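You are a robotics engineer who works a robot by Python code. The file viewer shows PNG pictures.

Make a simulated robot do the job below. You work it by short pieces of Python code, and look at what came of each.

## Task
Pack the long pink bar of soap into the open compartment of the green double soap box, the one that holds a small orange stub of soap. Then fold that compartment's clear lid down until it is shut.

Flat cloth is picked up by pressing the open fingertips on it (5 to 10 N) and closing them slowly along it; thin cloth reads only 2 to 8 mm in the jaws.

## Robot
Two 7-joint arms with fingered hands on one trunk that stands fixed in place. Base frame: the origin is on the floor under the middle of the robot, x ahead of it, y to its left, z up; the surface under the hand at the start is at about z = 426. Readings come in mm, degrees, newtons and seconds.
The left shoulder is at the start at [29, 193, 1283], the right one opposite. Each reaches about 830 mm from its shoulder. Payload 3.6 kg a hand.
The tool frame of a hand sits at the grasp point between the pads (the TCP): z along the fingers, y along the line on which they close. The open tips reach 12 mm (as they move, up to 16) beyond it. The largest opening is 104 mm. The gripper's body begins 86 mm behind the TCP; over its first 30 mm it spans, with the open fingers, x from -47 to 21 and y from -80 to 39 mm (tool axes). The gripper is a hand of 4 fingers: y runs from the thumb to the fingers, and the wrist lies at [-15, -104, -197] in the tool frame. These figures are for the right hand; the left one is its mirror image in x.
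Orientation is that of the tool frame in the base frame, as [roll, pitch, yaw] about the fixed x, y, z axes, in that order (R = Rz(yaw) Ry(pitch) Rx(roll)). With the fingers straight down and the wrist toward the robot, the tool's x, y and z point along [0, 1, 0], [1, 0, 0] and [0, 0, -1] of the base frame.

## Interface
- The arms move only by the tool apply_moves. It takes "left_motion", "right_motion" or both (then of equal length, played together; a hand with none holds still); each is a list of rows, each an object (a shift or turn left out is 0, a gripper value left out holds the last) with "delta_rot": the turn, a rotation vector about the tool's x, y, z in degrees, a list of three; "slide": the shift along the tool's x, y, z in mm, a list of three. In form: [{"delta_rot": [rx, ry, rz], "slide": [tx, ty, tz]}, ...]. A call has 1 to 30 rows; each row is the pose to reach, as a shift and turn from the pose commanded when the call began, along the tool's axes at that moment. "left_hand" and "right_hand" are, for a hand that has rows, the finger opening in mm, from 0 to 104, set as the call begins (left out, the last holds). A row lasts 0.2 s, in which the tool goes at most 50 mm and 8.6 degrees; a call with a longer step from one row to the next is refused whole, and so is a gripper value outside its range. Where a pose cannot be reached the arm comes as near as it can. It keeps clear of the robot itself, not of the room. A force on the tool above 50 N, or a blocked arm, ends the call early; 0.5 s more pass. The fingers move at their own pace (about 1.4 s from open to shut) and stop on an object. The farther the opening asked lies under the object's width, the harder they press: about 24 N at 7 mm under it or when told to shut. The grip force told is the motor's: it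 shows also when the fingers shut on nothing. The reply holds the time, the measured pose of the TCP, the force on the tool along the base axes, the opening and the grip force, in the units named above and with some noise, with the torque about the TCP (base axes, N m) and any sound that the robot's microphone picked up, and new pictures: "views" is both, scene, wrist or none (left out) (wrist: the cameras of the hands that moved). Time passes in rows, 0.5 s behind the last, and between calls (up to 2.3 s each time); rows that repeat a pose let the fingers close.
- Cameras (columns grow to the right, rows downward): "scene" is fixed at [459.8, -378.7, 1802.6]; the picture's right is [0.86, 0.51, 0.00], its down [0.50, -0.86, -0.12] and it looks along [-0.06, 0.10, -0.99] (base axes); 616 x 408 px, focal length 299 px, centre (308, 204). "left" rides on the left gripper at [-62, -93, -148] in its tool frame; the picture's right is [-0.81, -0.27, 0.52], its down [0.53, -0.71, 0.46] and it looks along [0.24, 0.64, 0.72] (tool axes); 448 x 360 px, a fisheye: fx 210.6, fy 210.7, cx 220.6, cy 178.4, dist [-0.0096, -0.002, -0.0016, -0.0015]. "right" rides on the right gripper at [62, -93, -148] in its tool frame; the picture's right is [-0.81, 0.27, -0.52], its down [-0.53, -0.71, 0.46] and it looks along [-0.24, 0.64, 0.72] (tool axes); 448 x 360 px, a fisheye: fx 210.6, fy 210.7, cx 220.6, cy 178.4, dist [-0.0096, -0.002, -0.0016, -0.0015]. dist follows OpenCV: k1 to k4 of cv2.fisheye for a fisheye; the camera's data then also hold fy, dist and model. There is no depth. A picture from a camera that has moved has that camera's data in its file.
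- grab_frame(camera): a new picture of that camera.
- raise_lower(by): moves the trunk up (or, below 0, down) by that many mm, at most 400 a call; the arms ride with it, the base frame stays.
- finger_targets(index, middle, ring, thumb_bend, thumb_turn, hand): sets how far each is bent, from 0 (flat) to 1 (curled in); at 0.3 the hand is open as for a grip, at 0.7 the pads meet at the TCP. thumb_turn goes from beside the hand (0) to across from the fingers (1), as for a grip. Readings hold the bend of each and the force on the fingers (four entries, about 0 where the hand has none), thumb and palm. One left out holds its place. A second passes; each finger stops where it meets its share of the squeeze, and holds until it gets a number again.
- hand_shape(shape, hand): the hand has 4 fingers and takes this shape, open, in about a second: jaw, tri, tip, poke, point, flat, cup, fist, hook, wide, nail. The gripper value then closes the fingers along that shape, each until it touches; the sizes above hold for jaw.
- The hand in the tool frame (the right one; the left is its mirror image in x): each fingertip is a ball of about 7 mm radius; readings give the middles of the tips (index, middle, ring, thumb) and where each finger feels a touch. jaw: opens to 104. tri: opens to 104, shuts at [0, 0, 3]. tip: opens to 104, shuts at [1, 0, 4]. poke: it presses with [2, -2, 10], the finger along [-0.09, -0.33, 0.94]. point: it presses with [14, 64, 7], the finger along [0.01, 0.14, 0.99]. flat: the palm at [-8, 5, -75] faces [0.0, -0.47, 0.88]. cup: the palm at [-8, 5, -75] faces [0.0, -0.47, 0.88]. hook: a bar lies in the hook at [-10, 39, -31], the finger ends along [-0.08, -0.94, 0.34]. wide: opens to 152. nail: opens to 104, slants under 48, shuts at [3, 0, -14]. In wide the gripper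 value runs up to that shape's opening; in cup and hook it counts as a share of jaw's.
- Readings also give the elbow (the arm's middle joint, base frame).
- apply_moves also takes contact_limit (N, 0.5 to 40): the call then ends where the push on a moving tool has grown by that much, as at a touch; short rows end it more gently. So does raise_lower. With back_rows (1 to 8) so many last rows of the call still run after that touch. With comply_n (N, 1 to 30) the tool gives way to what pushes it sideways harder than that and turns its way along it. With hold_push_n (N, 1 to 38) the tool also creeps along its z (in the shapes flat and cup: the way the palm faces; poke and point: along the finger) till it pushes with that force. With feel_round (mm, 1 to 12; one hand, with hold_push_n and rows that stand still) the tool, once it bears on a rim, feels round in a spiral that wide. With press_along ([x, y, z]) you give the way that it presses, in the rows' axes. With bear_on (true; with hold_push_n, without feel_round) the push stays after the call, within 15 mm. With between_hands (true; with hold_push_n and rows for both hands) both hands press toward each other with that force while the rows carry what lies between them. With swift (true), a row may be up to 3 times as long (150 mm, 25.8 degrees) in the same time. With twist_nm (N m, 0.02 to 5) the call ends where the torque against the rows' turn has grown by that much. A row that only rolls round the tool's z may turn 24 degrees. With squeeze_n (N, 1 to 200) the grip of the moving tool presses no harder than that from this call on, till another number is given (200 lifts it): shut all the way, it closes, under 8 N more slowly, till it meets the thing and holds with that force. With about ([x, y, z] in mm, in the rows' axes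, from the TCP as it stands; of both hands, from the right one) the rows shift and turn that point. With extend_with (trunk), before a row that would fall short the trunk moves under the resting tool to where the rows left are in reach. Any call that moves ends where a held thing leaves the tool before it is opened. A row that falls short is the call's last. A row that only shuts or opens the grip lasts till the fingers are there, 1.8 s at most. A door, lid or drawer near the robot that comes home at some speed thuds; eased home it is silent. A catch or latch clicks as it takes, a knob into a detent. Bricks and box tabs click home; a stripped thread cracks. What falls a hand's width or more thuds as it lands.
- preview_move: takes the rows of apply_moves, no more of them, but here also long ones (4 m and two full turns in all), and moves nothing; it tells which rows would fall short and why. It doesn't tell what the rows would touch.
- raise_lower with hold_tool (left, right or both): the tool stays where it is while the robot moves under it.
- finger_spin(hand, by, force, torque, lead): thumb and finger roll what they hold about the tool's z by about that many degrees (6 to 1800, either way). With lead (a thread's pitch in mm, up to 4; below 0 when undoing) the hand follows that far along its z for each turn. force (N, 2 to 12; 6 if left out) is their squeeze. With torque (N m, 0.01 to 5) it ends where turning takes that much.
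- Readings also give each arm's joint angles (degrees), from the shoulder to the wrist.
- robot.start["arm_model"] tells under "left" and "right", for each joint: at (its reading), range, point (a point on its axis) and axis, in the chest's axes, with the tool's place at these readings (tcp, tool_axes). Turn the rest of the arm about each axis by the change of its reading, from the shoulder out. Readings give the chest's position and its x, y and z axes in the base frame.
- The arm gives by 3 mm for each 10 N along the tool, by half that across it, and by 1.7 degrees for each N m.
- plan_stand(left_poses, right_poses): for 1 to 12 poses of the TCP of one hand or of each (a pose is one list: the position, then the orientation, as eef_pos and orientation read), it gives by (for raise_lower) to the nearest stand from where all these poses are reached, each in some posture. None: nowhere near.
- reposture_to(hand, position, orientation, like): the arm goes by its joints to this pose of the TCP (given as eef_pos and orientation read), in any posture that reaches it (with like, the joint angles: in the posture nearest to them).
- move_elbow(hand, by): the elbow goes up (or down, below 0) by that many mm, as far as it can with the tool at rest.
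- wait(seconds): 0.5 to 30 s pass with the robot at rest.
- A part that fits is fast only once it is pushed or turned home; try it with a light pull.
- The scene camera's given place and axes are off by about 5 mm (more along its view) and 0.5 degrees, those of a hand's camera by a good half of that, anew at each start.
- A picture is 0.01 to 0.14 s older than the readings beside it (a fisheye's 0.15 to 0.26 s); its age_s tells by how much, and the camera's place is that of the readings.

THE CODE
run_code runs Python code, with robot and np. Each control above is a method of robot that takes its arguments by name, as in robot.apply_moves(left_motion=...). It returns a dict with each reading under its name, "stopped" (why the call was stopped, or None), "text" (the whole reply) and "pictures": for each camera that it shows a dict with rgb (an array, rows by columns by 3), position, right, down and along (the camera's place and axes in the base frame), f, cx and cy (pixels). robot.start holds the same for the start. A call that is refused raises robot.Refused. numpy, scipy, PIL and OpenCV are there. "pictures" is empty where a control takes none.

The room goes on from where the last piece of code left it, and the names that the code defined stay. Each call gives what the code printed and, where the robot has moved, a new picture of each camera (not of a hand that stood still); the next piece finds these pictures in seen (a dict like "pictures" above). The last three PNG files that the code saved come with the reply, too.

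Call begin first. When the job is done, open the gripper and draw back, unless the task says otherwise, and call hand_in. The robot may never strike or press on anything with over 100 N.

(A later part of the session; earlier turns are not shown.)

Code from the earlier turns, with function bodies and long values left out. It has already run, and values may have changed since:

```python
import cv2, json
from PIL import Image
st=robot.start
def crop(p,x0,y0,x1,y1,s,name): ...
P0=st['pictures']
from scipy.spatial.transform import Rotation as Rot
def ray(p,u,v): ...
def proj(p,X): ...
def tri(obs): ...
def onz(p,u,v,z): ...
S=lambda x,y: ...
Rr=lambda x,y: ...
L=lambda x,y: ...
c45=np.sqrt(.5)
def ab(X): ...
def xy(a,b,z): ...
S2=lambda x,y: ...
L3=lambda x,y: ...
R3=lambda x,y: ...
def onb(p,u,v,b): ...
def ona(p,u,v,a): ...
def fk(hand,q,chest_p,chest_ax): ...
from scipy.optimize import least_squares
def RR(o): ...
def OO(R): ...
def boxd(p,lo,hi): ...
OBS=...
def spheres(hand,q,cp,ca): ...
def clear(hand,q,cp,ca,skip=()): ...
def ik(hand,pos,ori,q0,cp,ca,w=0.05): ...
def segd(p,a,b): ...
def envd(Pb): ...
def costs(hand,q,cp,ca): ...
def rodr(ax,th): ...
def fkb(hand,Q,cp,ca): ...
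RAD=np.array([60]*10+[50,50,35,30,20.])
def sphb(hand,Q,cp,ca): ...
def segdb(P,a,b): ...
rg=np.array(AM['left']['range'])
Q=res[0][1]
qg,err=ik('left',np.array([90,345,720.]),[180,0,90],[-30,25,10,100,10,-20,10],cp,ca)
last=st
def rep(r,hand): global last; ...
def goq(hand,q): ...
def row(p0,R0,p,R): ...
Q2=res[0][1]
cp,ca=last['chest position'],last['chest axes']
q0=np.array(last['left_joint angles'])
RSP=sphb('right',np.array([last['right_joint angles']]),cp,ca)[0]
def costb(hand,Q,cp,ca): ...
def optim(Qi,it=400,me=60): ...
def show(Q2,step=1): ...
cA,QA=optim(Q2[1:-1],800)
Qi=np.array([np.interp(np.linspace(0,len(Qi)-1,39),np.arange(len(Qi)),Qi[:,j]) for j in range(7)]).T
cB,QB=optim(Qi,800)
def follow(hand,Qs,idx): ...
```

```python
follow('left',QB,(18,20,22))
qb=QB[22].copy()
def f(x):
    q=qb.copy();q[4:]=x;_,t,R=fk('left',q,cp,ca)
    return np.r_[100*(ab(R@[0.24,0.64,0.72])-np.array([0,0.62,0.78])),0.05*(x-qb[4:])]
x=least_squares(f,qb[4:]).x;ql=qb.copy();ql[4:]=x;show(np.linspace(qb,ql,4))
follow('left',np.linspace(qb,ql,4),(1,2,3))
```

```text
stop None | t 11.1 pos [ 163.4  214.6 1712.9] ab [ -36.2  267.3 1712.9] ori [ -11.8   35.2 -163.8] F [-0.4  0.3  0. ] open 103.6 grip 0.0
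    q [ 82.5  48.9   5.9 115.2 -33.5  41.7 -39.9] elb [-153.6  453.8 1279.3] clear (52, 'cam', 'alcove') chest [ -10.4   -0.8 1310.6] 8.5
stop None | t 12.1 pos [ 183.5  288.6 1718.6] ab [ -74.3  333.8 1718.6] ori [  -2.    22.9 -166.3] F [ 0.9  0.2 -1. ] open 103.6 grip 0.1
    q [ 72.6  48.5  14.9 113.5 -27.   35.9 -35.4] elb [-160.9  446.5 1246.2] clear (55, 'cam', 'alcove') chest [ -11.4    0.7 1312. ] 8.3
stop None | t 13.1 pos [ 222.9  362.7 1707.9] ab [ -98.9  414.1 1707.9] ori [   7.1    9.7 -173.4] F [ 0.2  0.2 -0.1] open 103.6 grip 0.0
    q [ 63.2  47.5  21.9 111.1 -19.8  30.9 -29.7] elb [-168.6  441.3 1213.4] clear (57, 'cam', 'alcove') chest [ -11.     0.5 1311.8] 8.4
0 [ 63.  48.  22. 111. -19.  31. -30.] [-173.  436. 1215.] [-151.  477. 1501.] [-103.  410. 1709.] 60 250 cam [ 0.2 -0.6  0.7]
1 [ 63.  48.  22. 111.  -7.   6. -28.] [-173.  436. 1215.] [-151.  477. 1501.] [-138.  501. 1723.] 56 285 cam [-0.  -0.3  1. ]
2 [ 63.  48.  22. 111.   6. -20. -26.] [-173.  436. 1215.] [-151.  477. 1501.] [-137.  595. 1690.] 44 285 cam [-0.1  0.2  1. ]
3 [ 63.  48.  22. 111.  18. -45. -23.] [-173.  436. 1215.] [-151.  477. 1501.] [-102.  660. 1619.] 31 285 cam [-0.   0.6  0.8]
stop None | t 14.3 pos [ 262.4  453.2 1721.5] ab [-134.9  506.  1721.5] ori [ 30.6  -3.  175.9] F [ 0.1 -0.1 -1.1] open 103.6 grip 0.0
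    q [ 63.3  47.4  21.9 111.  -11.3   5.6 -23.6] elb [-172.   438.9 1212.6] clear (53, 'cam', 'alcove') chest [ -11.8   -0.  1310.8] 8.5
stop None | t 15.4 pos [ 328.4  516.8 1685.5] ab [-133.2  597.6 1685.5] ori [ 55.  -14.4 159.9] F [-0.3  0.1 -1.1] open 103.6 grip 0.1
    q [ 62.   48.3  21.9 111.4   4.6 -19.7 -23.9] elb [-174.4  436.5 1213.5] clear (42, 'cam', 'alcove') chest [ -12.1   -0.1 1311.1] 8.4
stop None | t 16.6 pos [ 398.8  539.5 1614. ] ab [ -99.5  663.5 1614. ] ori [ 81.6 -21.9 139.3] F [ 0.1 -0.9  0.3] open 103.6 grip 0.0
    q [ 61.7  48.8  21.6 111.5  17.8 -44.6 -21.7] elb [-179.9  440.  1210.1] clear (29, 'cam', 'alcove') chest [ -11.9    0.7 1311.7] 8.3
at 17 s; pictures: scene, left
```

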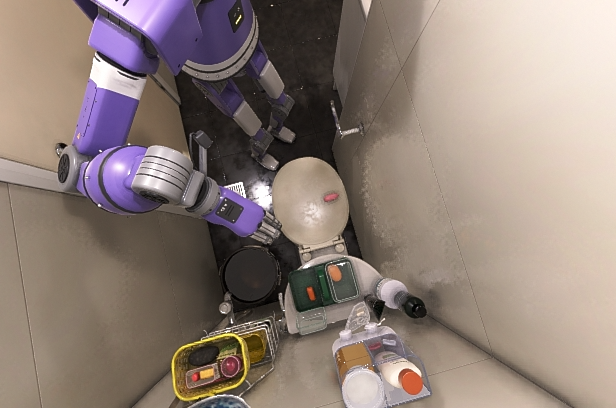

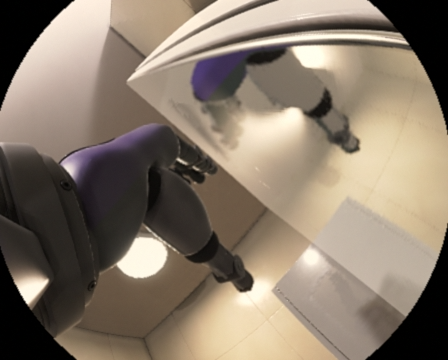

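```python
pL=seen['left'];Image.fromarray(pL['rgb']).resize((448*3,360*3),Image.BICUBIC).save('a.png')
pt=np.array(last['left_eef_pos']);Rl=RR(last['left_orientation'])
th=pt+Rl@np.array(last['left_fingertips'][3]);print('thumb',ab(th),proj(pL,th),'cam',ab(pL['position']),ab(pL['along'])*10,ab(pL['right'])*10,ab(pL['down'])*10)
print('reflection',onb(pL,351,145,ab(th)[1]),ab(onz(pL,351,145,th[2])))
am=(onb(pL,351,145,ab(th)[1])[0]+ab(th)[0])/2;print('mirror a',am)
for q in [(128,83),(200,150),(260,200),(310,243),(150,72),(230,45),(400,40),(347,197),(440,260)]: print(q,ona(pL,*q,am),ab(ray(pL,*q)[1])*100)
for q in [(272,290),(330,355),(400,310)]: print(q,ab(ray(pL,*q)[1])*100)
```

```text
thumb [-122.3  672.4 1560.2] [245.7 280.3] cam [ -74.9  531.4 1485.9] [0.  6.2 7.8] [ 6.3  6.  -4.8] [-7.7  5.  -3.9]
reflection [  13.1  672.4 1559.1] [  14.4  674.4 1560.2]
mirror a -54.579920358251464
(128, 83) [ -54.6  544.2 1778.9] [ 6.9  4.4 99.7]
(200, 150) [ -54.6  755.2 1882.9] [ 4.5 49.1 87. ]
(260, 200) [ -54.6  910.  1796. ] [ 4.1 77.3 63.3]
(310, 243) [ -54.6 1108.7 1711. ] [ 3.3 93.1 36.3]
(150, 72) [ -54.6  541.6 1603.2] [17.   8.5 98.2]
(230, 45) [ -54.6  541.1 1520.9] [48.8 23.3 84.1]
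(400, 40) [ -54.6  541.7 1491.2] [86.9 44.  22.9]
(347, 197) [ -54.6  592.7 1508.7] [29.6 89.5 33.4]
(440, 260) [ -54.6  595.4 1471.5] [ 29.6  93.2 -20.9]
(272, 290) [-23.9  90.9  34.1]
(330, 355) [-27.1  96.   -7.6]
(400, 310) [  4.9  98.3 -17.9]
at 17 s; pictures: a.png
```

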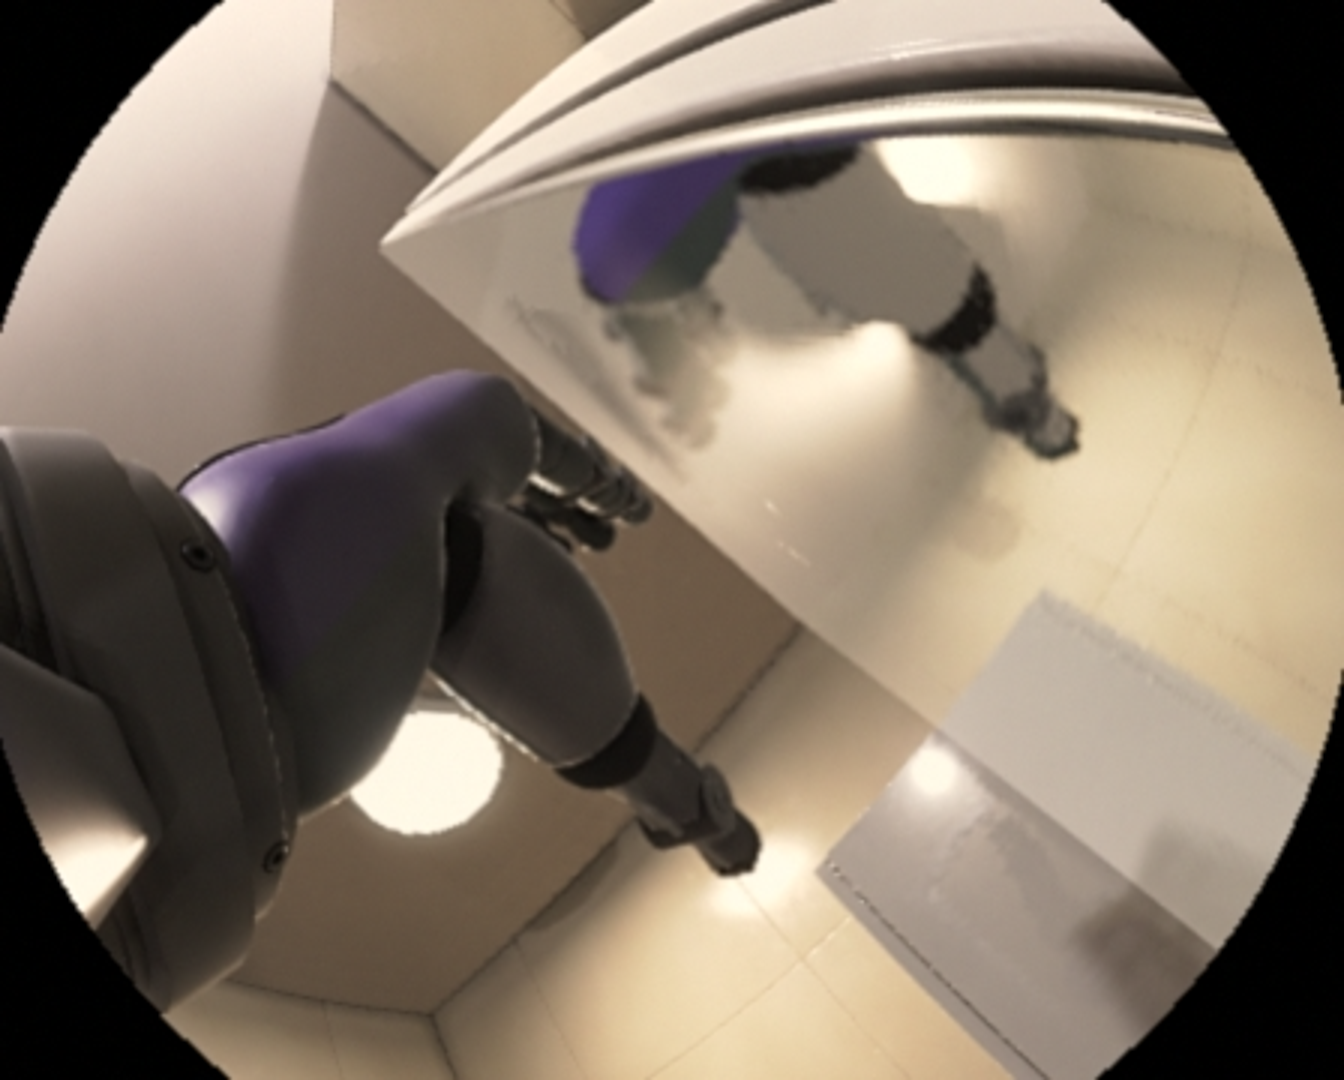

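```python
print(last['text'][:700])
def cur(hand): return np.array(last[hand+'_eef_pos']),RR(last[hand+'_orientation'])
def lin(hand,p,R=None,step=25,astep=6,pad=0,**kw):
    p0,R0=cur(hand);p=np.array(p,float);R=R0 if R is None else R
    rv=Rot.from_matrix(R0.T@R).as_rotvec()
    n=max(1,int(np.ceil(np.linalg.norm(p-p0)/step)),int(np.ceil(np.degrees(np.linalg.norm(rv))/astep)))
    rows=[{'slide':[float(x) for x in R0.T@(p-p0)*k/n],'delta_rot':[float(x) for x in np.degrees(rv)*k/n]} for k in range(1,n+1)]
    rows+=[rows[-1]]*pad
    if kw.pop('preview',False):
        r=robot.preview_move(**{hand+'_motion':rows});print(r['text'].split('\n')[0][:600]);return r
    r=robot.apply_moves(**{hand+'_motion':rows},**kw);rep(r,hand);return r
p,R=cur('left')
r=lin('left',p+xy(-90,-10,0),step=15,views='wrist')
```

```text
clock: 16.6
left_eef_pos: [398.8, 539.5, 1614.0]
left_orientation: [81.6, -21.9, 139.3]
left_contact_force: [0.1, -0.9, 0.3]
left_wrist_torque: [0.02, 0.0, 0.01]
left_opening: 103.6
left_gripper_force: 0.0
left_shape: jaw
left_bend: [0.3, 0.3, 0.3, 0.3, 0.97]
left_finger forces: [0.1, 0.0, 0.0, 0.0, 0.0, 0.0]
left_fingertips: [[-5.4, 58.3, 2.6], [11.4, 59.5, 4.5], [28.8, 60.7, -0.3], [0.4, -59.1, 2.0]]
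left_joint angles: [61.7, 48.8, 21.6, 111.5, 17.8, -44.6, -21.7]
left_elbow: [183.9, 438.3, 1210.1]
right_eef_pos: [334.0, -392.0, 1164.4]
right_orientation: [-180.0, 0.2, 90.0]
right_contact_force: [-0.4, 0.2, -0.7]
right_wrist_torque: [0.0, 0.01, -0.03]
right_opening: 103.6
right_gripper_for
stop None | t 18.5 pos [ 326.7  595.2 1613. ] ab [-189.9  651.9 1613. ] ori [ 81.6 -21.8 139.5] F [ 0.3  0.  -0.6] open 103.6 grip 0.0
    q [ 50.1  57.6  39.3 110.2  35.9 -43.7 -28.4] elb [-239.1  419.5 1212. ] clear (120, 'cam', 'alcove') chest [ -11.8    0.6 1311.7] 8.3
at 18 s; pictures: scene, left
```

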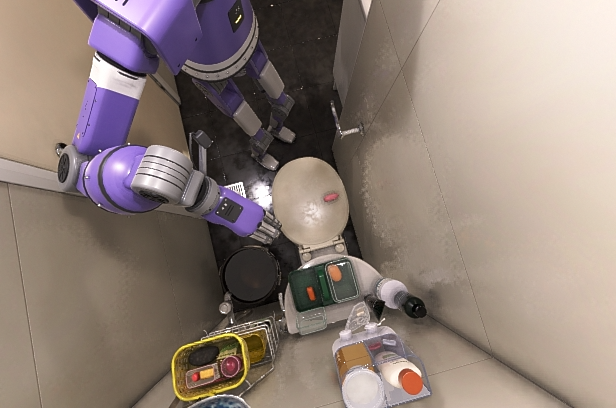

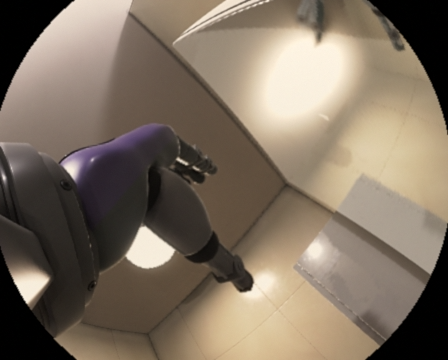

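```python
pL2=seen['left']
for nm,a_,b_ in [('cab corner',(127.5,81),(174,43)),('grey',(272,290),(294,267)),('ceil corner',(110,27),(128,12)),('far corner',(145,338),(150,335))]:
    X,e=tri([(pL,*a_),(pL2,*b_)]);print(nm,ab(X),e)
```

```text
cab corner [ -51.1  542.6 1804.2] [0.1 0. ]
grey [-225.4 1102.6 1700.3] [0. 0.]
ceil corner [  99.9  348.  2332.5] [0.8 0.7]
far corner [-1937.9  1963.7  2526.6] [0.4 0.4]
at 18 s; pictures: none, as the robot has not moved
```

```python
OBS['alcove']=([-55,540,1000],[100,1500,1810]);OBS['sink']=([-450,470,0],[100,1200,900])
LO=np.array([OBS[k][0] for k in OBS],float);HI=np.array([OBS[k][1] for k in OBS],float)
cp,ca=last['chest position'],last['chest axes'];q0=np.array(last['left_joint angles'])
qg,err=ik('left',np.array([50,320,730.]),[180,0,90],[-50,28,5,100,15,-10,10],cp,ca);print(qg,err)
cC,QC=optim(np.linspace(q0,qg,17)[1:-1],600,me=100);show(QC)
```

```text
[-55.1  25.    6.  105.1  15.3  -5.9  10.4] 0.0060459378502661755
0 [ 50.  58.  39. 110.  36. -44. -28.] [-241.  419. 1211.] [-240.  469. 1496.] [-190.  653. 1613.] 77 295 cam [0.  0.6 0.8]
1 [ 42.  56.  46. 109.  30. -42. -29.] [-248.  406. 1187.] [-253.  483. 1466.] [-229.  680. 1570.] 96 288 cam [-0.1  0.7  0.7]
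2 [ 32.  52.  50. 110.  27. -41. -28.] [-253.  387. 1157.] [-250.  498. 1424.] [-236.  705. 1508.] 98 275 cam [-0.1  0.7  0.7]
3 [ 22.  48.  53. 111.  23. -39. -27.] [-262.  361. 1126.] [-246.  506. 1376.] [-237.  721. 1438.] 98 258 cam [-0.1  0.8  0.6]
4 [ 12.  43.  54. 113.  20. -38. -26.] [-273.  326. 1099.] [-241.  505. 1324.] [-236.  726. 1360.] 98 236 cam [-0.1  0.8  0.5]
5 [  2.  38.  54. 116.  17. -37. -25.] [-287.  286. 1078.] [-236.  493. 1274.] [-233.  717. 1286.] 99 212 cam [-0.1  0.9  0.4]
6 [ -8.  34.  53. 119.  14. -35. -24.] [-305.  242. 1068.] [-232.  471. 1229.] [-224.  695. 1219.] 100 191 cam [-0.   0.9  0.3]
7 [-18.  30.  51. 123.  12. -33. -22.] [-324.  195. 1068.] [-233.  442. 1188.] [-223.  664. 1157.] 99 174 cam [0.  1.  0.2]
8 [-28.  25.  50. 126.   8. -30. -21.] [-342.  148. 1077.] [-239.  407. 1154.] [-228.  624. 1102.] 100 162 cam [0.1 1.  0.2]
9 [-38.  21.  47. 129.   5. -27. -20.] [-358.  102. 1097.] [-245.  367. 1126.] [-230.  578. 1055.] 99 157 cam [0.1 1.  0.1]
10 [-47.  17.  44. 132.   3. -23. -19.] [-371.   60. 1125.] [-253.  324. 1110.] [-231.  528. 1021.] 97 154 cam [ 0.2  1.  -0. ]
11 [-56.  14.  40. 137.   1. -17. -16.] [-380.   26. 1158.] [-253.  280. 1102.] [-210.  474.  998.] 86 145 cam [ 0.3  1.  -0.1]
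12 [-59.  15.  28. 139.   6. -10. -11.] [-385.   22. 1170.] [-224.  247. 1083.] [-125.  412.  969.] 89 125 cam [ 0.4  0.9 -0.1]
13 [-62.  16.  17. 132.   9. -10.  -8.] [-390.   19. 1182.] [-227.  208. 1035.] [-124.  329.  878.] 85 82 cam [ 0.4  0.8 -0.4]
14 [-60.  19.  13. 123.  12.  -9.  -2.] [-392.   34. 1174.] [-241.  204.  995.] [-143.  304.  820.] 101 78 cam [ 0.4  0.7 -0.5]
15 [-58.  22.  10. 114.  14.  -7.   4.] [-394.   51. 1165.] [-257.  201.  959.] [-165.  282.  772.] 116 81 cam [ 0.3  0.7 -0.6]
16 [-55.  25.   6. 105.  15.  -6.  10.] [-395.   69. 1157.] [-275.  198.  927.] [-191.  262.  730.] 132 88 cam [ 0.3  0.6 -0.7]
at 18 s; pictures: none, as the robot has not moved
```

```python
follow('left',QC,(2,4,6))
```

```text
stop None | t 21.1 pos [ 331.4  665.6 1508. ] ab [-236.3  705.  1508. ] ori [ 91.1 -25.3 146.9] F [ 0.2 -0.2  0.2] open 103.6 grip 0.0
    q [ 113.2    9.    77.4  109.9   14.3  -80.6 -121.1] elb [  20.7  400.4 1394.9] clear (19, 'fore', 'lwall') chest [ -12.2    0.6 1311.7] 8.2
off at 2
at 21 s; pictures: scene, left
```

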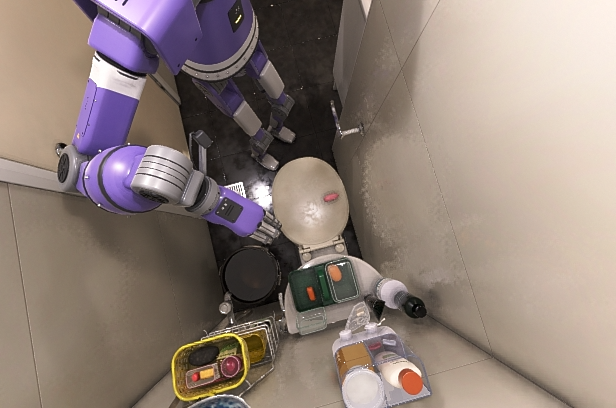

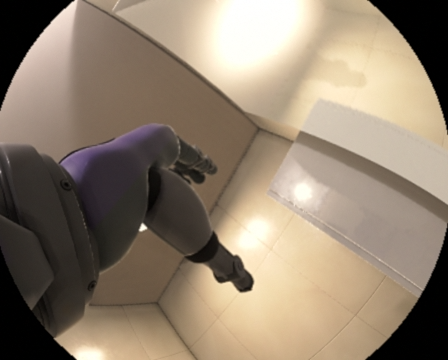

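```python
def swing(hand,n=12,d=10):
    cp,ca=last['chest position'],last['chest axes'];q=np.array(last[hand+'_joint angles'])
    pts,t,R=fk(hand,q,cp,ca);sh=pts[1];ax=pts[5]-sh;ax/=np.linalg.norm(ax);e0=pts[3]
    for k in range(n):
        et=sh+Rot.from_rotvec(ax*np.radians(d*k)).apply(e0-sh)
        def f(x):
            P,tt,Rt=fk(hand,x,cp,ca);return np.r_[tt-t,300*Rot.from_matrix(Rt@R.T).as_rotvec(),0.3*(P[3]-et)]
        q=least_squares(f,q).x;print(k*d,q.round(),ab(et).round(),clear(hand,q,cp,ca))
swing('left',10,10)
```

```text
0 [ 113.    9.   77.  110.   14.  -81. -121.] [  21.  403. 1393.] (19, 'fore', 'lwall')
10 [ 105.   11.   73.  110.   18.  -78. -113.] [  18.  414. 1355.] (23, 'fore', 'lwall')
20 [  98.   14.   68.  110.   22.  -75. -105.] [   8.  423. 1318.] (32, 'fore', 'lwall')
30 [ 90.  17.  64. 110.  25. -72. -97.] [  -8.  429. 1282.] (35, 'fore', 'alcove')
40 [ 83.  21.  60. 110.  27. -68. -88.] [ -30.  432. 1249.] (36, 'fore', 'alcove')
50 [ 76.  25.  57. 110.  29. -64. -80.] [ -56.  433. 1219.] (44, 'fore', 'alcove')
60 [ 68.  29.  54. 110.  31. -60. -72.] [ -87.  430. 1194.] (54, 'fore', 'alcove')
70 [ 61.  34.  52. 110.  32. -56. -63.] [-122.  425. 1175.] (73, 'fore', 'alcove')
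80 [ 54.  39.  50. 110.  32. -51. -55.] [-158.  417. 1161.] (98, 'cam', 'alcove')
90 [ 45.  44.  49. 110.  31. -47. -45.] [-196.  407. 1154.] (98, 'cam', 'alcove')
at 21 s; pictures: none, as the robot has not moved
```

```python
for d in (-80,-80,-70):
    r=robot.move_elbow(hand='left',by=d);rep(r,'left')
    if r['stopped']: break
```

```text
stop None | t 22.2 pos [ 332.   664.8 1509.2] ab [-235.3  704.8 1509.2] ori [ 91.3 -25.2 146.6] F [ 0.4  0.3 -0.1] open 103.6 grip 0.1
    q [  98.7   13.5   68.3  109.8   21.1  -75.6 -105.1] elb [  11.9  421.4 1322. ] clear (31, 'fore', 'lwall') chest [ -11.7    0.5 1311.5] 8.3
stop None | t 23.4 pos [ 331.9  665.  1509.2] ab [-235.5  704.9 1509.2] ori [ 91.2 -25.2 146.6] F [ 1.3 -0.5 -0.1] open 103.6 grip 0.0
    q [ 80.7  22.2  58.8 109.8  27.9 -67.  -85.5] elb [ -38.   434.4 1235.3] clear (38, 'fore', 'alcove') chest [ -11.7    0.5 1311.6] 8.3
stop None | t 24.6 pos [ 332.2  664.9 1509.1] ab [-235.3  705.1 1509.1] ori [ 91.2 -25.2 146.6] F [-1.  -0.3  0.3] open 103.6 grip 0.0
    q [ 58.3  36.3  50.8 109.8  31.6 -54.  -59.7] elb [-133.9  422.1 1168.3] clear (82, 'fore', 'alcove') chest [ -10.8    0.5 1310.2] 8.4
at 25 s; pictures: scene
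```

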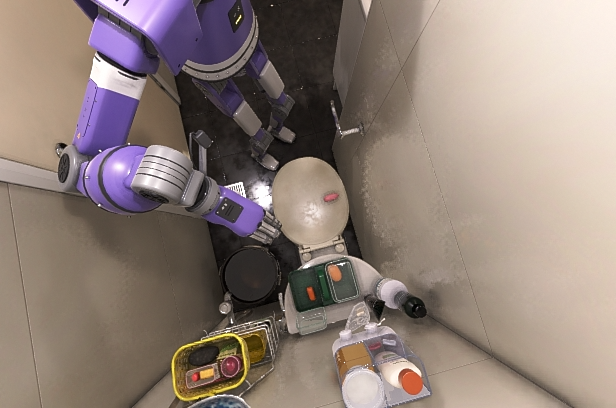

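```python
p0,R0=cur('left');rows=[]
WP=[fk('left',q,cp,ca)[1:] for q in QC]
for t,R in WP[3:]: rows.append(row(p0,R0,t,R))
print(robot.preview_move(left_motion=rows)['text'])
for i in (3,4,5):
    r=lin('left',*WP[i],step=25,astep=5)
    if r['stopped'] or clear('left',r['left_joint angles'],r['chest position'],r['chest axes'])[0]<50: break
```

```text
every row is in reach
left fingertips at the last pose, as now bent (base frame): [[108.0, 314.0, 726.0], [109.0, 331.0, 725.0], [110.0, 348.0, 729.0], [-9.0, 320.0, 727.0]]
stop None | t 25.6 pos [ 344.6  678.1 1435.2] ab [-235.8  723.2 1435.2] ori [ 96.6 -29.6 147.4] F [-0.2 -0.9  0.1] open 103.6 grip 0.1
    q [ 49.4  31.8  54.9 110.8  30.7 -51.5 -63. ] elb [-133.9  395.4 1131.3] clear (95, 'fore', 'alcove') chest [ -10.8    0.9 1310.2] 8.4
stop None | t 26.8 pos [ 345.5  677.8 1361. ] ab [-235.   723.6 1361. ] ori [103.8 -35.2 145.2] F [ 1.1 -0.1 -0.3] open 103.6 grip 0.1
    q [ 41.   26.9  58.9 113.7  30.3 -52.6 -65.9] elb [-135.1  366.1 1089.5] clear (99, 'cam', 'alcove') chest [ -11.     0.7 1310.4] 8.3
stop None | t 27.9 pos [ 340.1  672.8 1286.3] ab [-235.3  716.2 1286.3] ori [110.8 -40.8 141.3] F [-1.3 -0.6  0.3] open 103.6 grip 0.1
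    q [ 32.4  21.7  61.9 115.7  31.7 -51.9 -70.1] elb [-138.   331.1 1057. ] clear (103, 'cam', 'alcove') chest [ -10.9    0.8 1310.1] 8.4
at 28 s; pictures: scene, left
```

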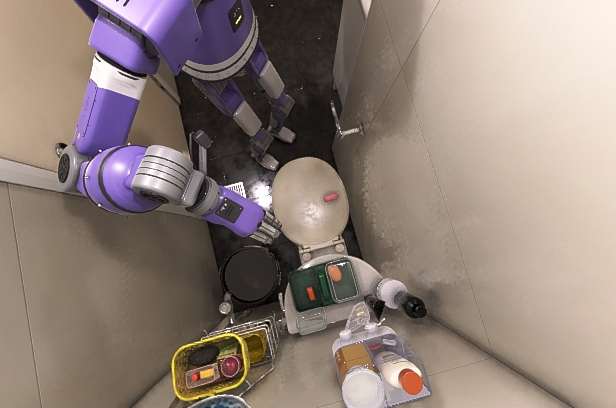

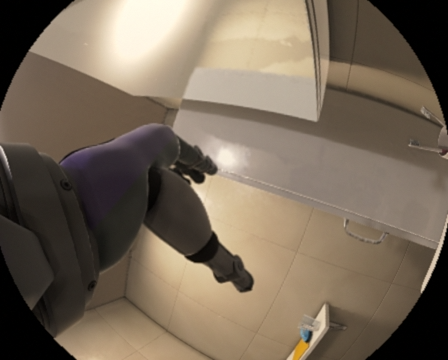

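```python
pA=seen['left']
def steps(hand,idx,lim=50):
    for i in idx:
        r=lin(hand,*WP[i],step=25,astep=5)
        if r['stopped'] or clear(hand,r[hand+'_joint angles'],r['chest position'],r['chest axes'])[0]<lim: print('halt',i);break
steps('left',(6,7,8))
```

```text
stop None | t 29.0 pos [ 332.4  650.3 1217.7] ab [-224.8  694.9 1217.7] ori [117.2 -46.2 136.6] F [ 0.1 -0.8 -0.5] open 103.6 grip 0.0
    q [ 23.9  14.9  63.1 119.5  33.1 -50.6 -74.1] elb [-141.6  280.9 1028.7] clear (100, 'cam', 'alcove') chest [ -11.4    0.2 1311.4] 8.3
stop None | t 30.0 pos [ 311.3  625.8 1160.2] ab [-222.4  662.6 1160.2] ori [125.5 -51.3 128.7] F [ 0.1 -0.2  0.1] open 103.6 grip 0.0
    q [ 14.9   9.4  64.4 123.2  36.4 -50.5 -78. ] elb [-151.7  229.7 1007.3] clear (99, 'fing', 'alcove') chest [ -11.     0.2 1311. ] 8.4
stop None | t 31.0 pos [ 280.2  601.7 1102.5] ab [-227.3  623.6 1102.5] ori [135.7 -55.4 119.4] F [ 0.3 -0.3  0.5] open 103.6 grip 0.1
    q [  6.6   3.5  65.8 125.9  39.9 -49.9 -83.2] elb [-161.1  176.6  997.9] clear (101, 'fing', 'alcove') chest [ -11.2    0.2 1310.9] 8.4
at 31 s; pictures: scene, left
```

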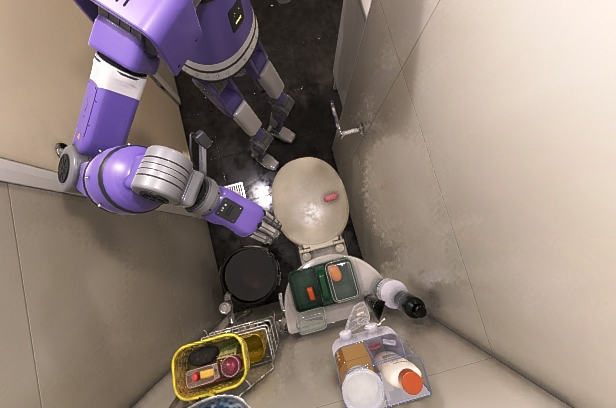

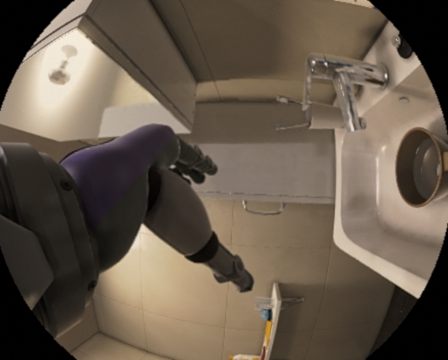

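```python
pB=seen['left']
print('sink corner',ab(tri([(pB,334,242),(P0['left'],290/3,880/3)])[0]))
steps('left',(9,10,11,13),lim=50)
```

```text
sink corner [-344.2 1049.9  825.1]
stop None | t 32.1 pos [ 243.6  572.2 1053.6] ab [-232.4  576.9 1053.6] ori [147.5 -57.6 107.1] F [0.2 0.4 0.5] open 103.6 grip 0.1
    q [ -3.6  -2.2  65.6 128.8  44.8 -48.2 -87.7] elb [-182.4  114.3 1000.2] clear (101, 'fing', 'alcove') chest [ -11.1    0.3 1310.9] 8.4
stop None | t 33.2 pos [ 211.9  537.3 1022.3] ab [-230.1  529.8 1022.3] ori [158.2 -58.3  95. ] F [ 0.4  0.8 -0.4] open 103.6 grip 0.0
    q [-21.4  -3.1  58.5 132.5  45.6 -39.6 -81.8] elb [-235.7   47.9 1028.2] clear (96, 'fing', 'alcove') chest [ -11.9    0.2 1311.7] 8.2
stop None | t 34.3 pos [184.4 484.3 999. ] ab [-212.1  472.8  999. ] ori [161.5 -53.4  87.5] F [0.2 0.1 0.1] open 103.6 grip 0.1
    q [-39.9  -2.2  50.  136.9  48.6 -29.1 -73.9] elb [-296.3   -8.9 1084.4] clear (87, 'thumb', 'sink') chest [ -11.5    0.2 1311.2] 8.3
stop None | t 36.5 pos [148.2 321.6 877.9] ab [-122.6  332.2  877.9] ori [164.3 -19.8  79.9] F [-0.2  0.4 -0.1] open 103.6 grip 0.0
    q [-55.9   2.3  24.8 132.1  56.7 -20.3 -62.5] elb [-336.4  -32.3 1151.2] clear (82, 'fing', 'sink') chest [ -11.5    0.2 1311.4] 8.3
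at 37 s; pictures: scene, left
```

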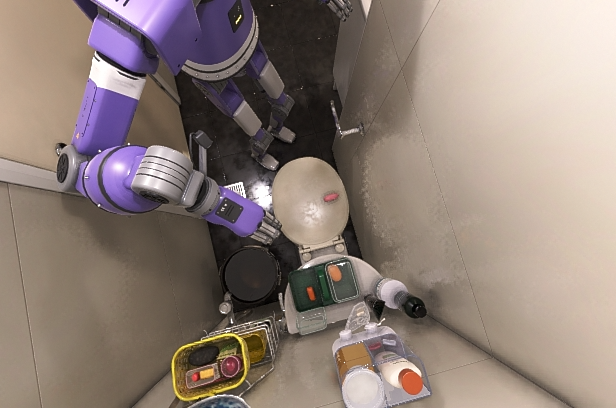

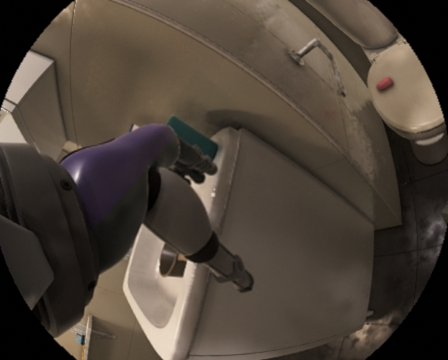

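```python
steps('left',(14,16),lim=50)
print(last['right_eef_pos'],last['right_joint angles'])
lin('right',xy(600,10,1000),RR([180,0,45]),preview=True)
```

```text
stop None | t 37.6 pos [112.4 315.5 816.6] ab [-143.6  302.6  816.6] ori [169.2 -11.   82.9] F [ 0.  -0.7 -0.2] open 103.6 grip 0.1
    q [-54.9   4.5  22.  122.2  61.  -19.3 -60. ] elb [-340.5  -20.2 1143.3] clear (101, 'fing', 'sink') chest [ -11.6    0.3 1311.4] 8.3
stop None | t 39.0 pos [ 47.8 319.8 732.1] ab [-192.3  259.9  732.1] ori [-179.7    0.5   89.9] F [0.4 0.2 0.4] open 103.6 grip 0.0
    q [-52.    9.4  18.8 105.6  66.  -19.6 -52.8] elb [-351.7    6.2 1132.3] clear (133, 'fing', 'sink') chest [ -11.1    0.3 1311.1] 8.4
[334.2, -391.9, 1164.1] [-3.6, 65.8, 40.7, 128.8, 71.0, -91.7, 21.2]
every row is in reach
at 39 s; pictures: scene, left
```

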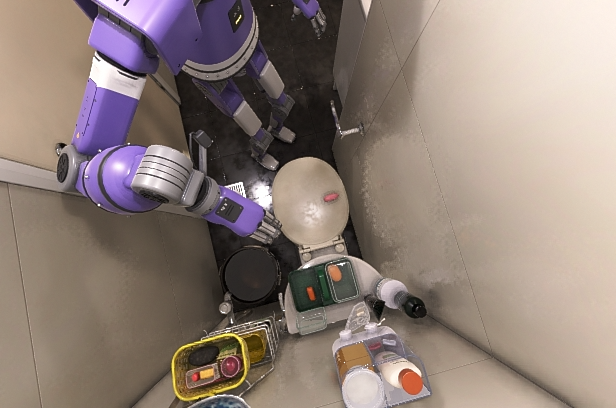

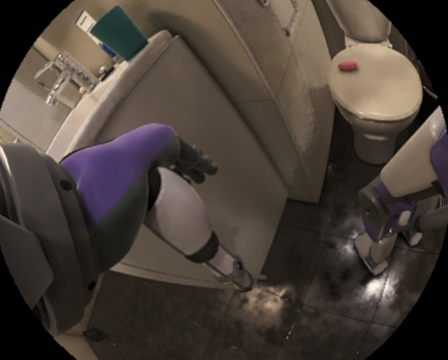

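```python
pLs=seen['left']
r=lin('right',xy(560,-60,1080),RR([180,0,60]),step=20,astep=5)
r=lin('right',xy(610,-70,980),RR([180,0,45]),step=20,astep=5,pad=1,views='both')
pR1=r['pictures']['right'];pS1=r['pictures']['scene']
Image.fromarray(pR1['rgb']).resize((448*3,360*3),Image.BICUBIC).save('a.png')
```

```text
stop None | t 40.7 pos [ 353.7 -439.7 1080.5] ab [ 561.   -60.8 1080.5] ori [-179.9   -0.2   60. ] F [ 0.  -0.5  0. ] open 103.6 grip 0.0
    q [ -6.2  61.3  27.4 126.1  44.4 -89.1  45.8] elb [ 333.5 -337.3 1167.1] clear (110, 'fore', 'rwall') chest [ -11.     0.3 1311. ] 8.4
stop None | t 42.5 pos [ 384.1 -478.6  981.8] ab [610.  -66.8 981.8] ori [179.8   0.2  45.2] F [ 0.6  0.6 -0.8] open 103.6 grip 0.0
    q [  1.   56.4   8.6 110.9  27.2 -80.9  57.1] elb [ 333.2 -310.6 1137. ] clear (80, 'fing', 'rack') chest [ -11.4    0.4 1311.2] 8.3
at 43 s; pictures: scene, right, a.png
```

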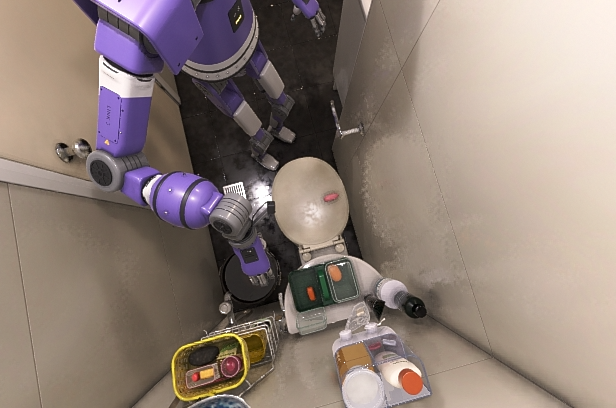

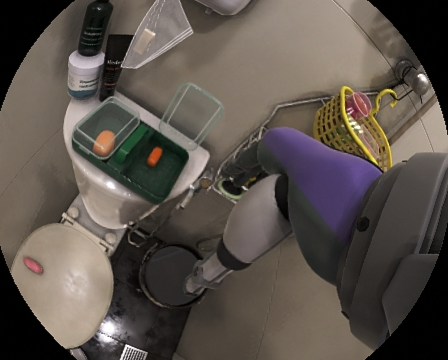

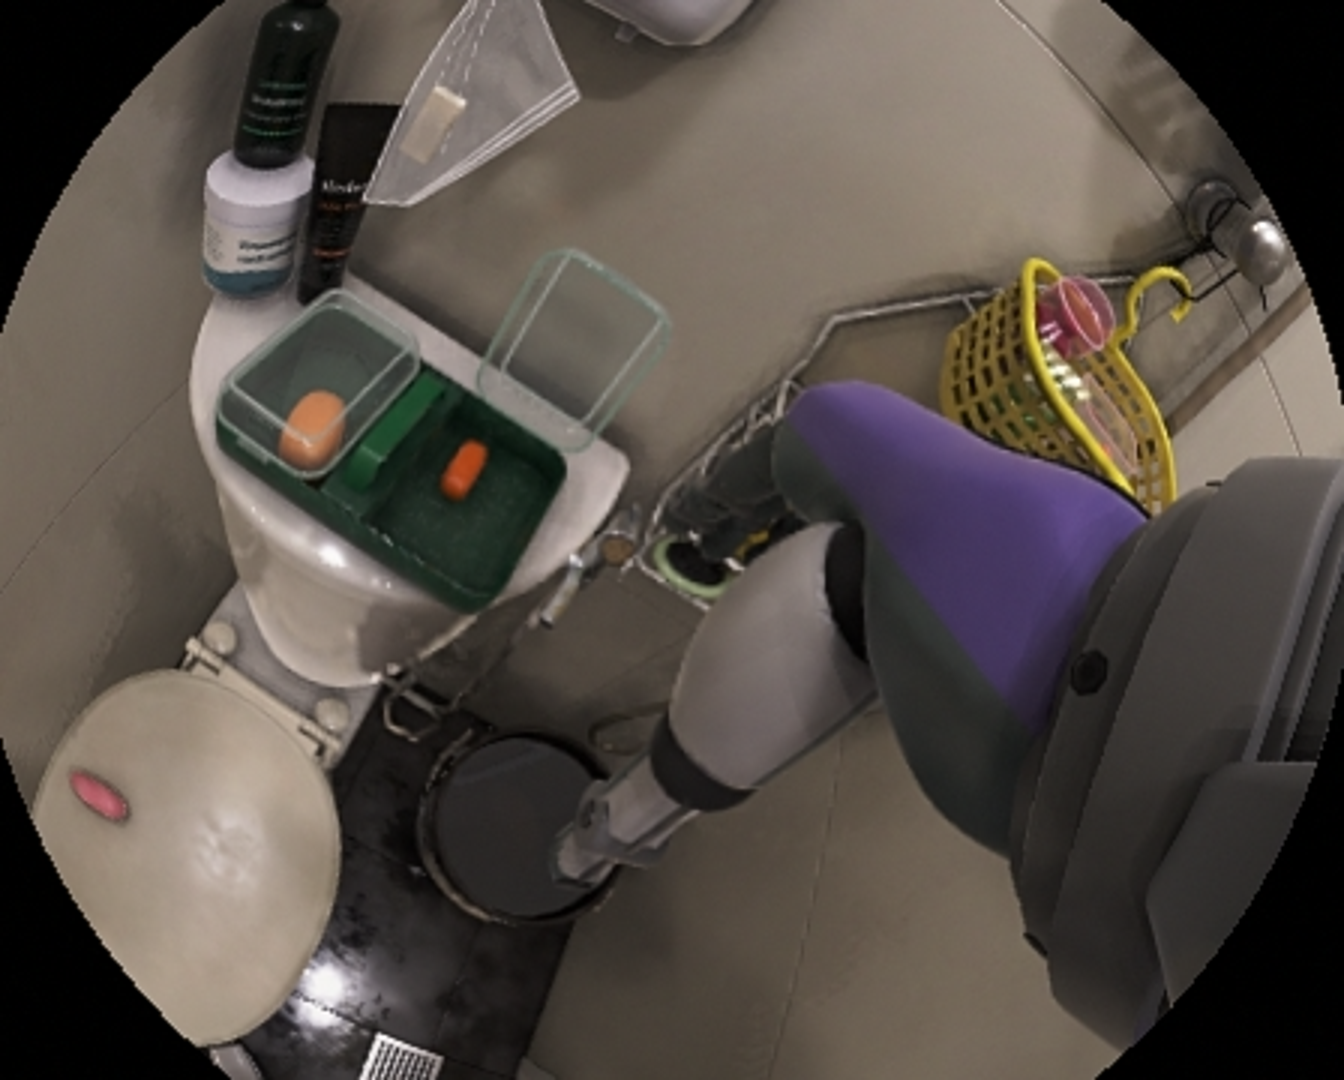

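```python
print('knob',onb(pS1,82,148,-505),onb(pS1,63,153,-440))
OBS['knob']=([260,-505,950],[360,-430,1100]);LO=np.array([OBS[k][0] for k in OBS],float);HI=np.array([OBS[k][1] for k in OBS],float)
r=lin('right',xy(690,-30,890),RR([180,0,45]),step=15,astep=5,pad=2,views='both')
pR2=r['pictures']['right']
crop(pR2,0,20,260,260,4,'a.png')
r=lin('right',xy(700,-20,900),RR([180,0,80]),step=15,astep=5,pad=2,views='both')
pR3=r['pictures']['right']
crop(pR3,20,20,280,260,4,'b.png')
```

```text
knob [ 178.6 -505.   968.5] [ 259.9 -440.  1130.7]
stop None | t 44.8 pos [ 465.5 -508.7  889.5] ab [688.9 -30.5 889.5] ori [-180.    -0.3   44.7] F [-0.7  0.2  0.1] open 103.6 grip 0.1
    q [ 23.4  45.5  -8.4  78.2  19.3 -64.4  48.6] elb [ 359.9 -223.6 1100.6] clear (43, 'fing', 'rack') chest [ -11.4    0.3 1311.2] 8.3
stop None | t 47.0 pos [ 481.2 -509.9  897.5] ab [700.8 -20.3 897.5] ori [-179.9    0.2   80.3] F [0.2 0.  0.3] open 103.6 grip 0.1
    q [ 27.   52.8 -13.1  68.9  53.4 -48.9   0.8] elb [ 377.6 -240.  1132.9] clear (58, 'hand', 'rack') chest [ -11.3    0.3 1311.2] 8.3
at 47 s; pictures: scene, right, a.png, b.png
```

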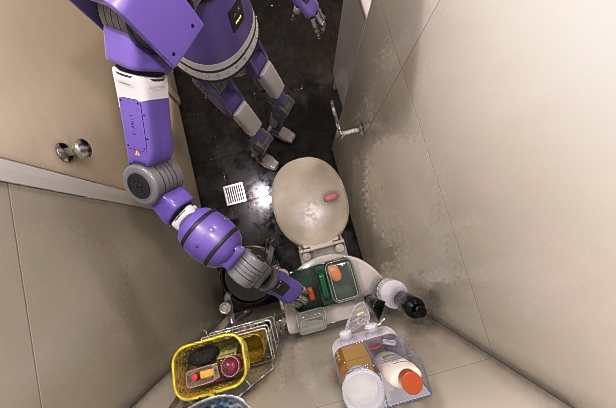

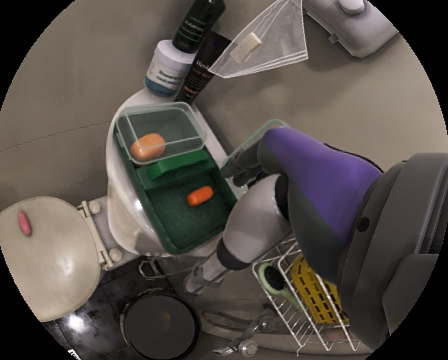

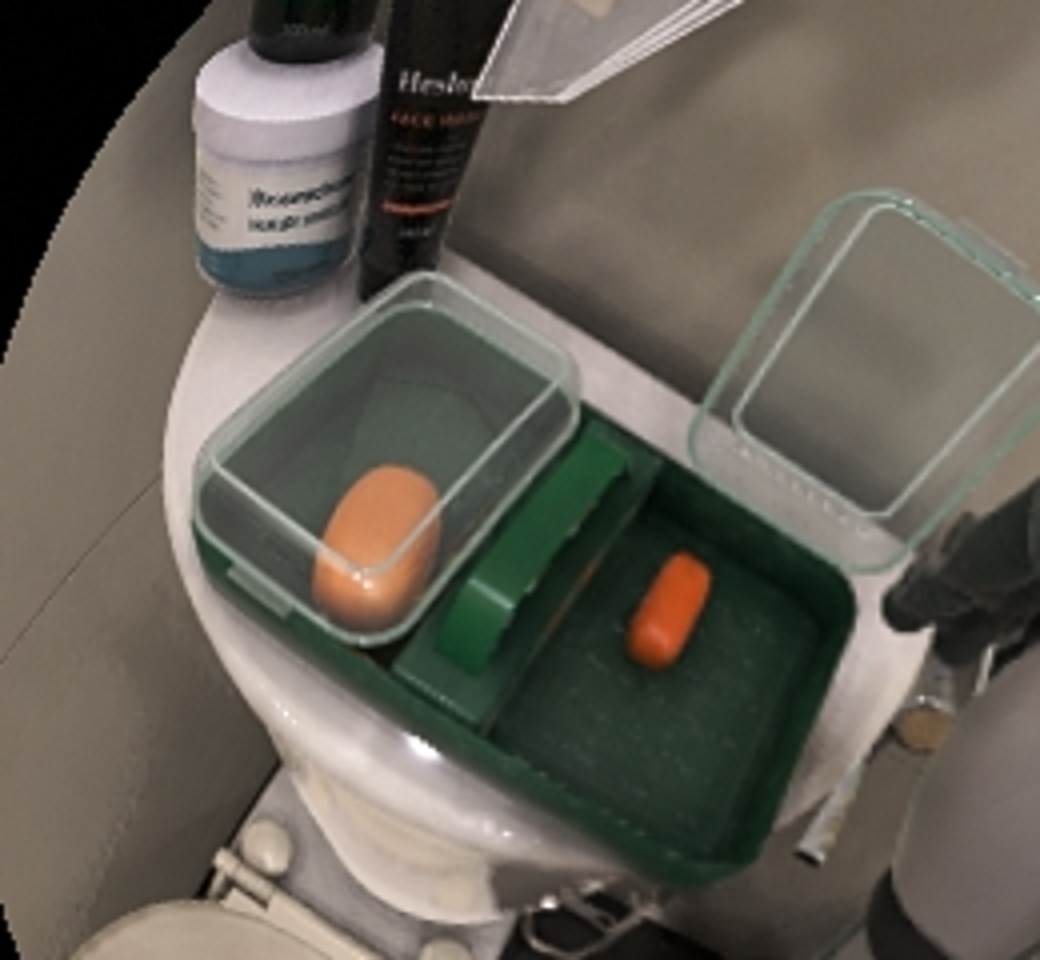

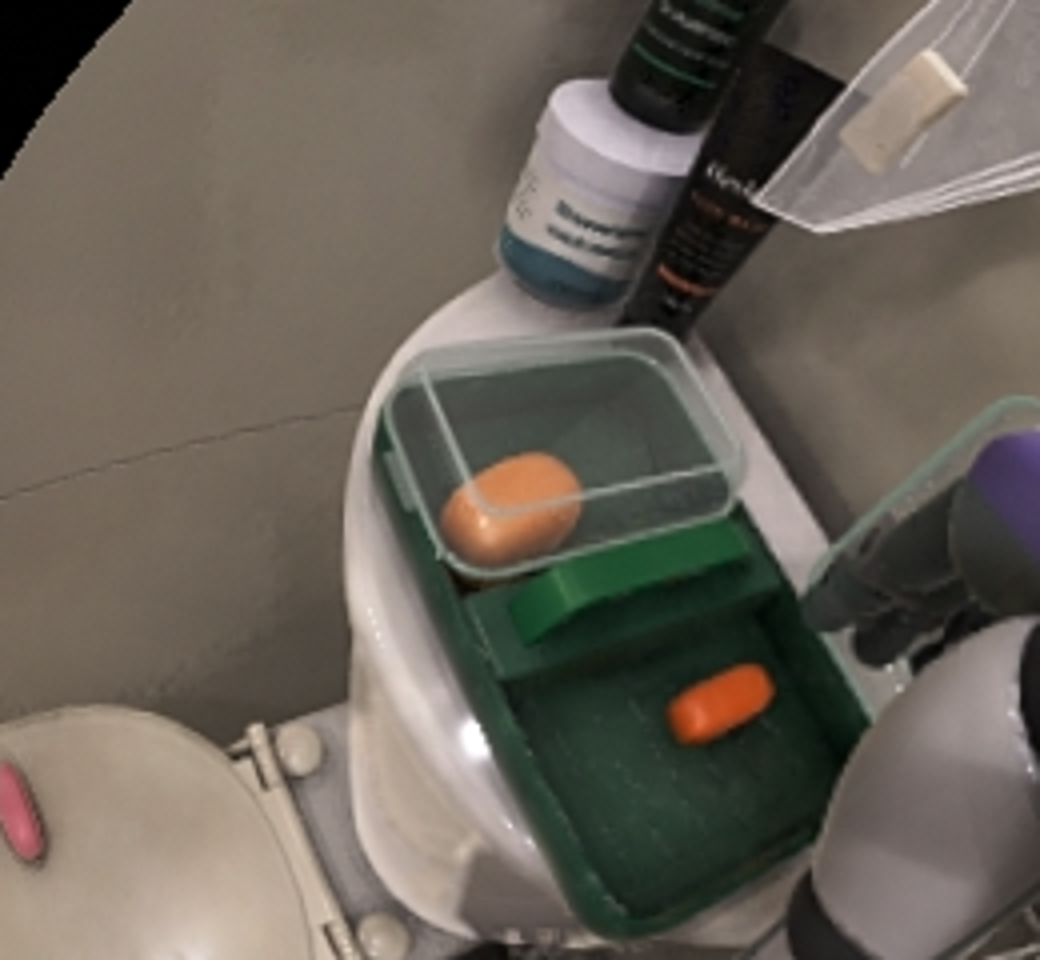

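```python
A1=lambda x,y:(pR1,x/3-.33,y/3-.33)
A2=lambda x,y:(pR2,x/4-.375,20+y/4-.375)
A3=lambda x,y:(pR3,20+x/4-.375,20+y/4-.375)
def T(nm,obs):
    X,e=tri(obs);print(nm,ab(X),e);return ab(X)
T('stub',[A1(464,470),A2(669,609),A3(721,703),S(256,718)])
T('divider front R',[A1(365,523),A2(480,728),A3(500,680)])
T('divider front L',[A2(395,668),A3(466,597)])
T('divider back R',[A2(661,462),A3(783,581)])
T('handle front top R',[A2(512,603),A3(583,606)])
T('handle front top L',[A2(470,575),A3(550,568)])
T('handle back top R',[A2(627,455),A3(750,548)])
T('shut lid top front R',[A1(314,452),A2(372,574),A3(490,512)])
T('shut lid top front L',[A1(233,385),A2(213,456),A3(423,368)])
T('shut tab R',[A2(285,613),A3(406,508)])
T('shut tab L',[A2(227,572),A3(384,455)])
T('open lid deep top L',[A1(570,256),A2(888,207)])
T('open lid deep bot L',[A1(499,370),A2(735,418)])
T('open lid deep bot R',[A1(583,425),A2(882,517)])
T('open lid rim top L',[A1(560,252),A2(855,192),A3(1005,400),L(364,183)])
T('open lid rim top R',[A1(668,315),L(447,184),S(205,922)])
T('bag corner',[A1(364,203),A2(473,98),A3(752,203)])
T('bag corner2',[A1(412,204),A2(565,101),A3(817,231)])
T('bag corner3',[A1(580,97),(pR3,307,58)])
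def projb(p,X):
    q=X-p['position'];x,y,z=q@p['right'],q@p['down'],q@p['along']
    if p.get('model')=='fisheye':
        r=np.hypot(x,y);th=np.arctan2(r,z);k=p['dist'];rd=th*(1+k[0]*th**2+k[1]*th**4+k[2]*th**6+k[3]*th**8)
        return p['cx']+p['f']*rd*x/r,p['cy']+p['fy']*rd*y/r
    return p['cx']+p['f']*x/z,p['cy']+p['f']*y/z
def ortho(p,z,a0,a1,b0,b1,s=3,g=20,gain=1.0):
    # rows: a decreasing downward; cols: b decreasing rightward
    A,B=np.meshgrid(np.arange(a1,a0,-1/s),np.arange(b1,b0,-1/s),indexing='ij')
    X=np.stack([(A+B)*c45,(B-A)*c45,np.full_like(A,z)],-1);u,v=projb(p,X)
    im=cv2.remap(np.ascontiguousarray(p['rgb']),u.astype(np.float32),v.astype(np.float32),cv2.INTER_CUBIC)
    im=(255*(im/255.)**(1/gain)).astype(np.uint8)
    for a_ in range(int(np.ceil(a0/g))*g,int(a1),g):
        y=int((a1-a_)*s);cv2.putText(im,str(a_),(0,y),0,0.35,(255,255,0),1)
        for b_ in range(int(np.ceil(b0/g))*g,int(b1),g):
            cv2.circle(im,(int((b1-b_)*s),y),1,(255,255,0),-1)
    for b_ in range(int(np.ceil(b0/g))*g,int(b1),g): cv2.putText(im,str(b_),(int((b1-b_)*s)-8,10),0,0.35,(255,255,0),1)
    return im
```

```text
stub [764.4  23.4 799.5] [0.5 1.2 0.8 0.4]
divider front R [687.7  54.3 808.2] [0.7 0.7 0.4]
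divider front L [690.2  86.7 805.1] [0.1 0.1]
divider back R [817.7  57.4 803.1] [0.3 0.2]
handle front top R [723.4  67.1 815.9] [0.5 0.5]
handle front top L [716.4  80.5 824.1] [2.3 2. ]
handle back top R [788.4  65.1 828. ] [0.3 0.2]
shut lid top front R [698.6 101.3 828. ] [2.2 1.8 1.4]
shut lid top front L [698.9 167.1 829.2] [0.4 1.2 0.7]
shut tab R [683.1 125.2 805.5] [0.4 0.3]
shut tab L [683.9 151.9 801.3] [0.1 0.1]
open lid deep top L [830.5  40.3 933.5] [0.4 0.6]
open lid deep bot L [810.5  41.3 847.1] [0.3 0.5]
open lid deep bot R [838.2 -25.5 821.9] [0.4 0.6]
open lid rim top L [836.2  50.2 928. ] [1.2 0.6 5.1 1.4]
open lid rim top R [841.  -28.  933.5] [1.3 0.4 0.2]
bag corner [808.3 169.5 903.6] [0.3 0.8 0.4]
bag corner2 [814.3 140.4 915.4] [0.7 0.3 0.7]
bag corner3 [ 853.3   88.3 1011.9] [0.2 0.3]
at 47 s; pictures: none, as the robot has not moved
```

```python
Image.fromarray(np.hstack([ortho(p,808,660,860,-60,100,3,gain=1.6) for p in (pR2,pR3,pS1)])).save('a.png')
Image.fromarray(np.hstack([ortho(p,790,660,860,-60,100,3,gain=1.6) for p in (pR2,pR3,pS1)])).save('b.png')
crop(pR1,140,70,240,170,10,'c.png')
```

```text
at 47 s; pictures: a.png, b.png, c.png
```

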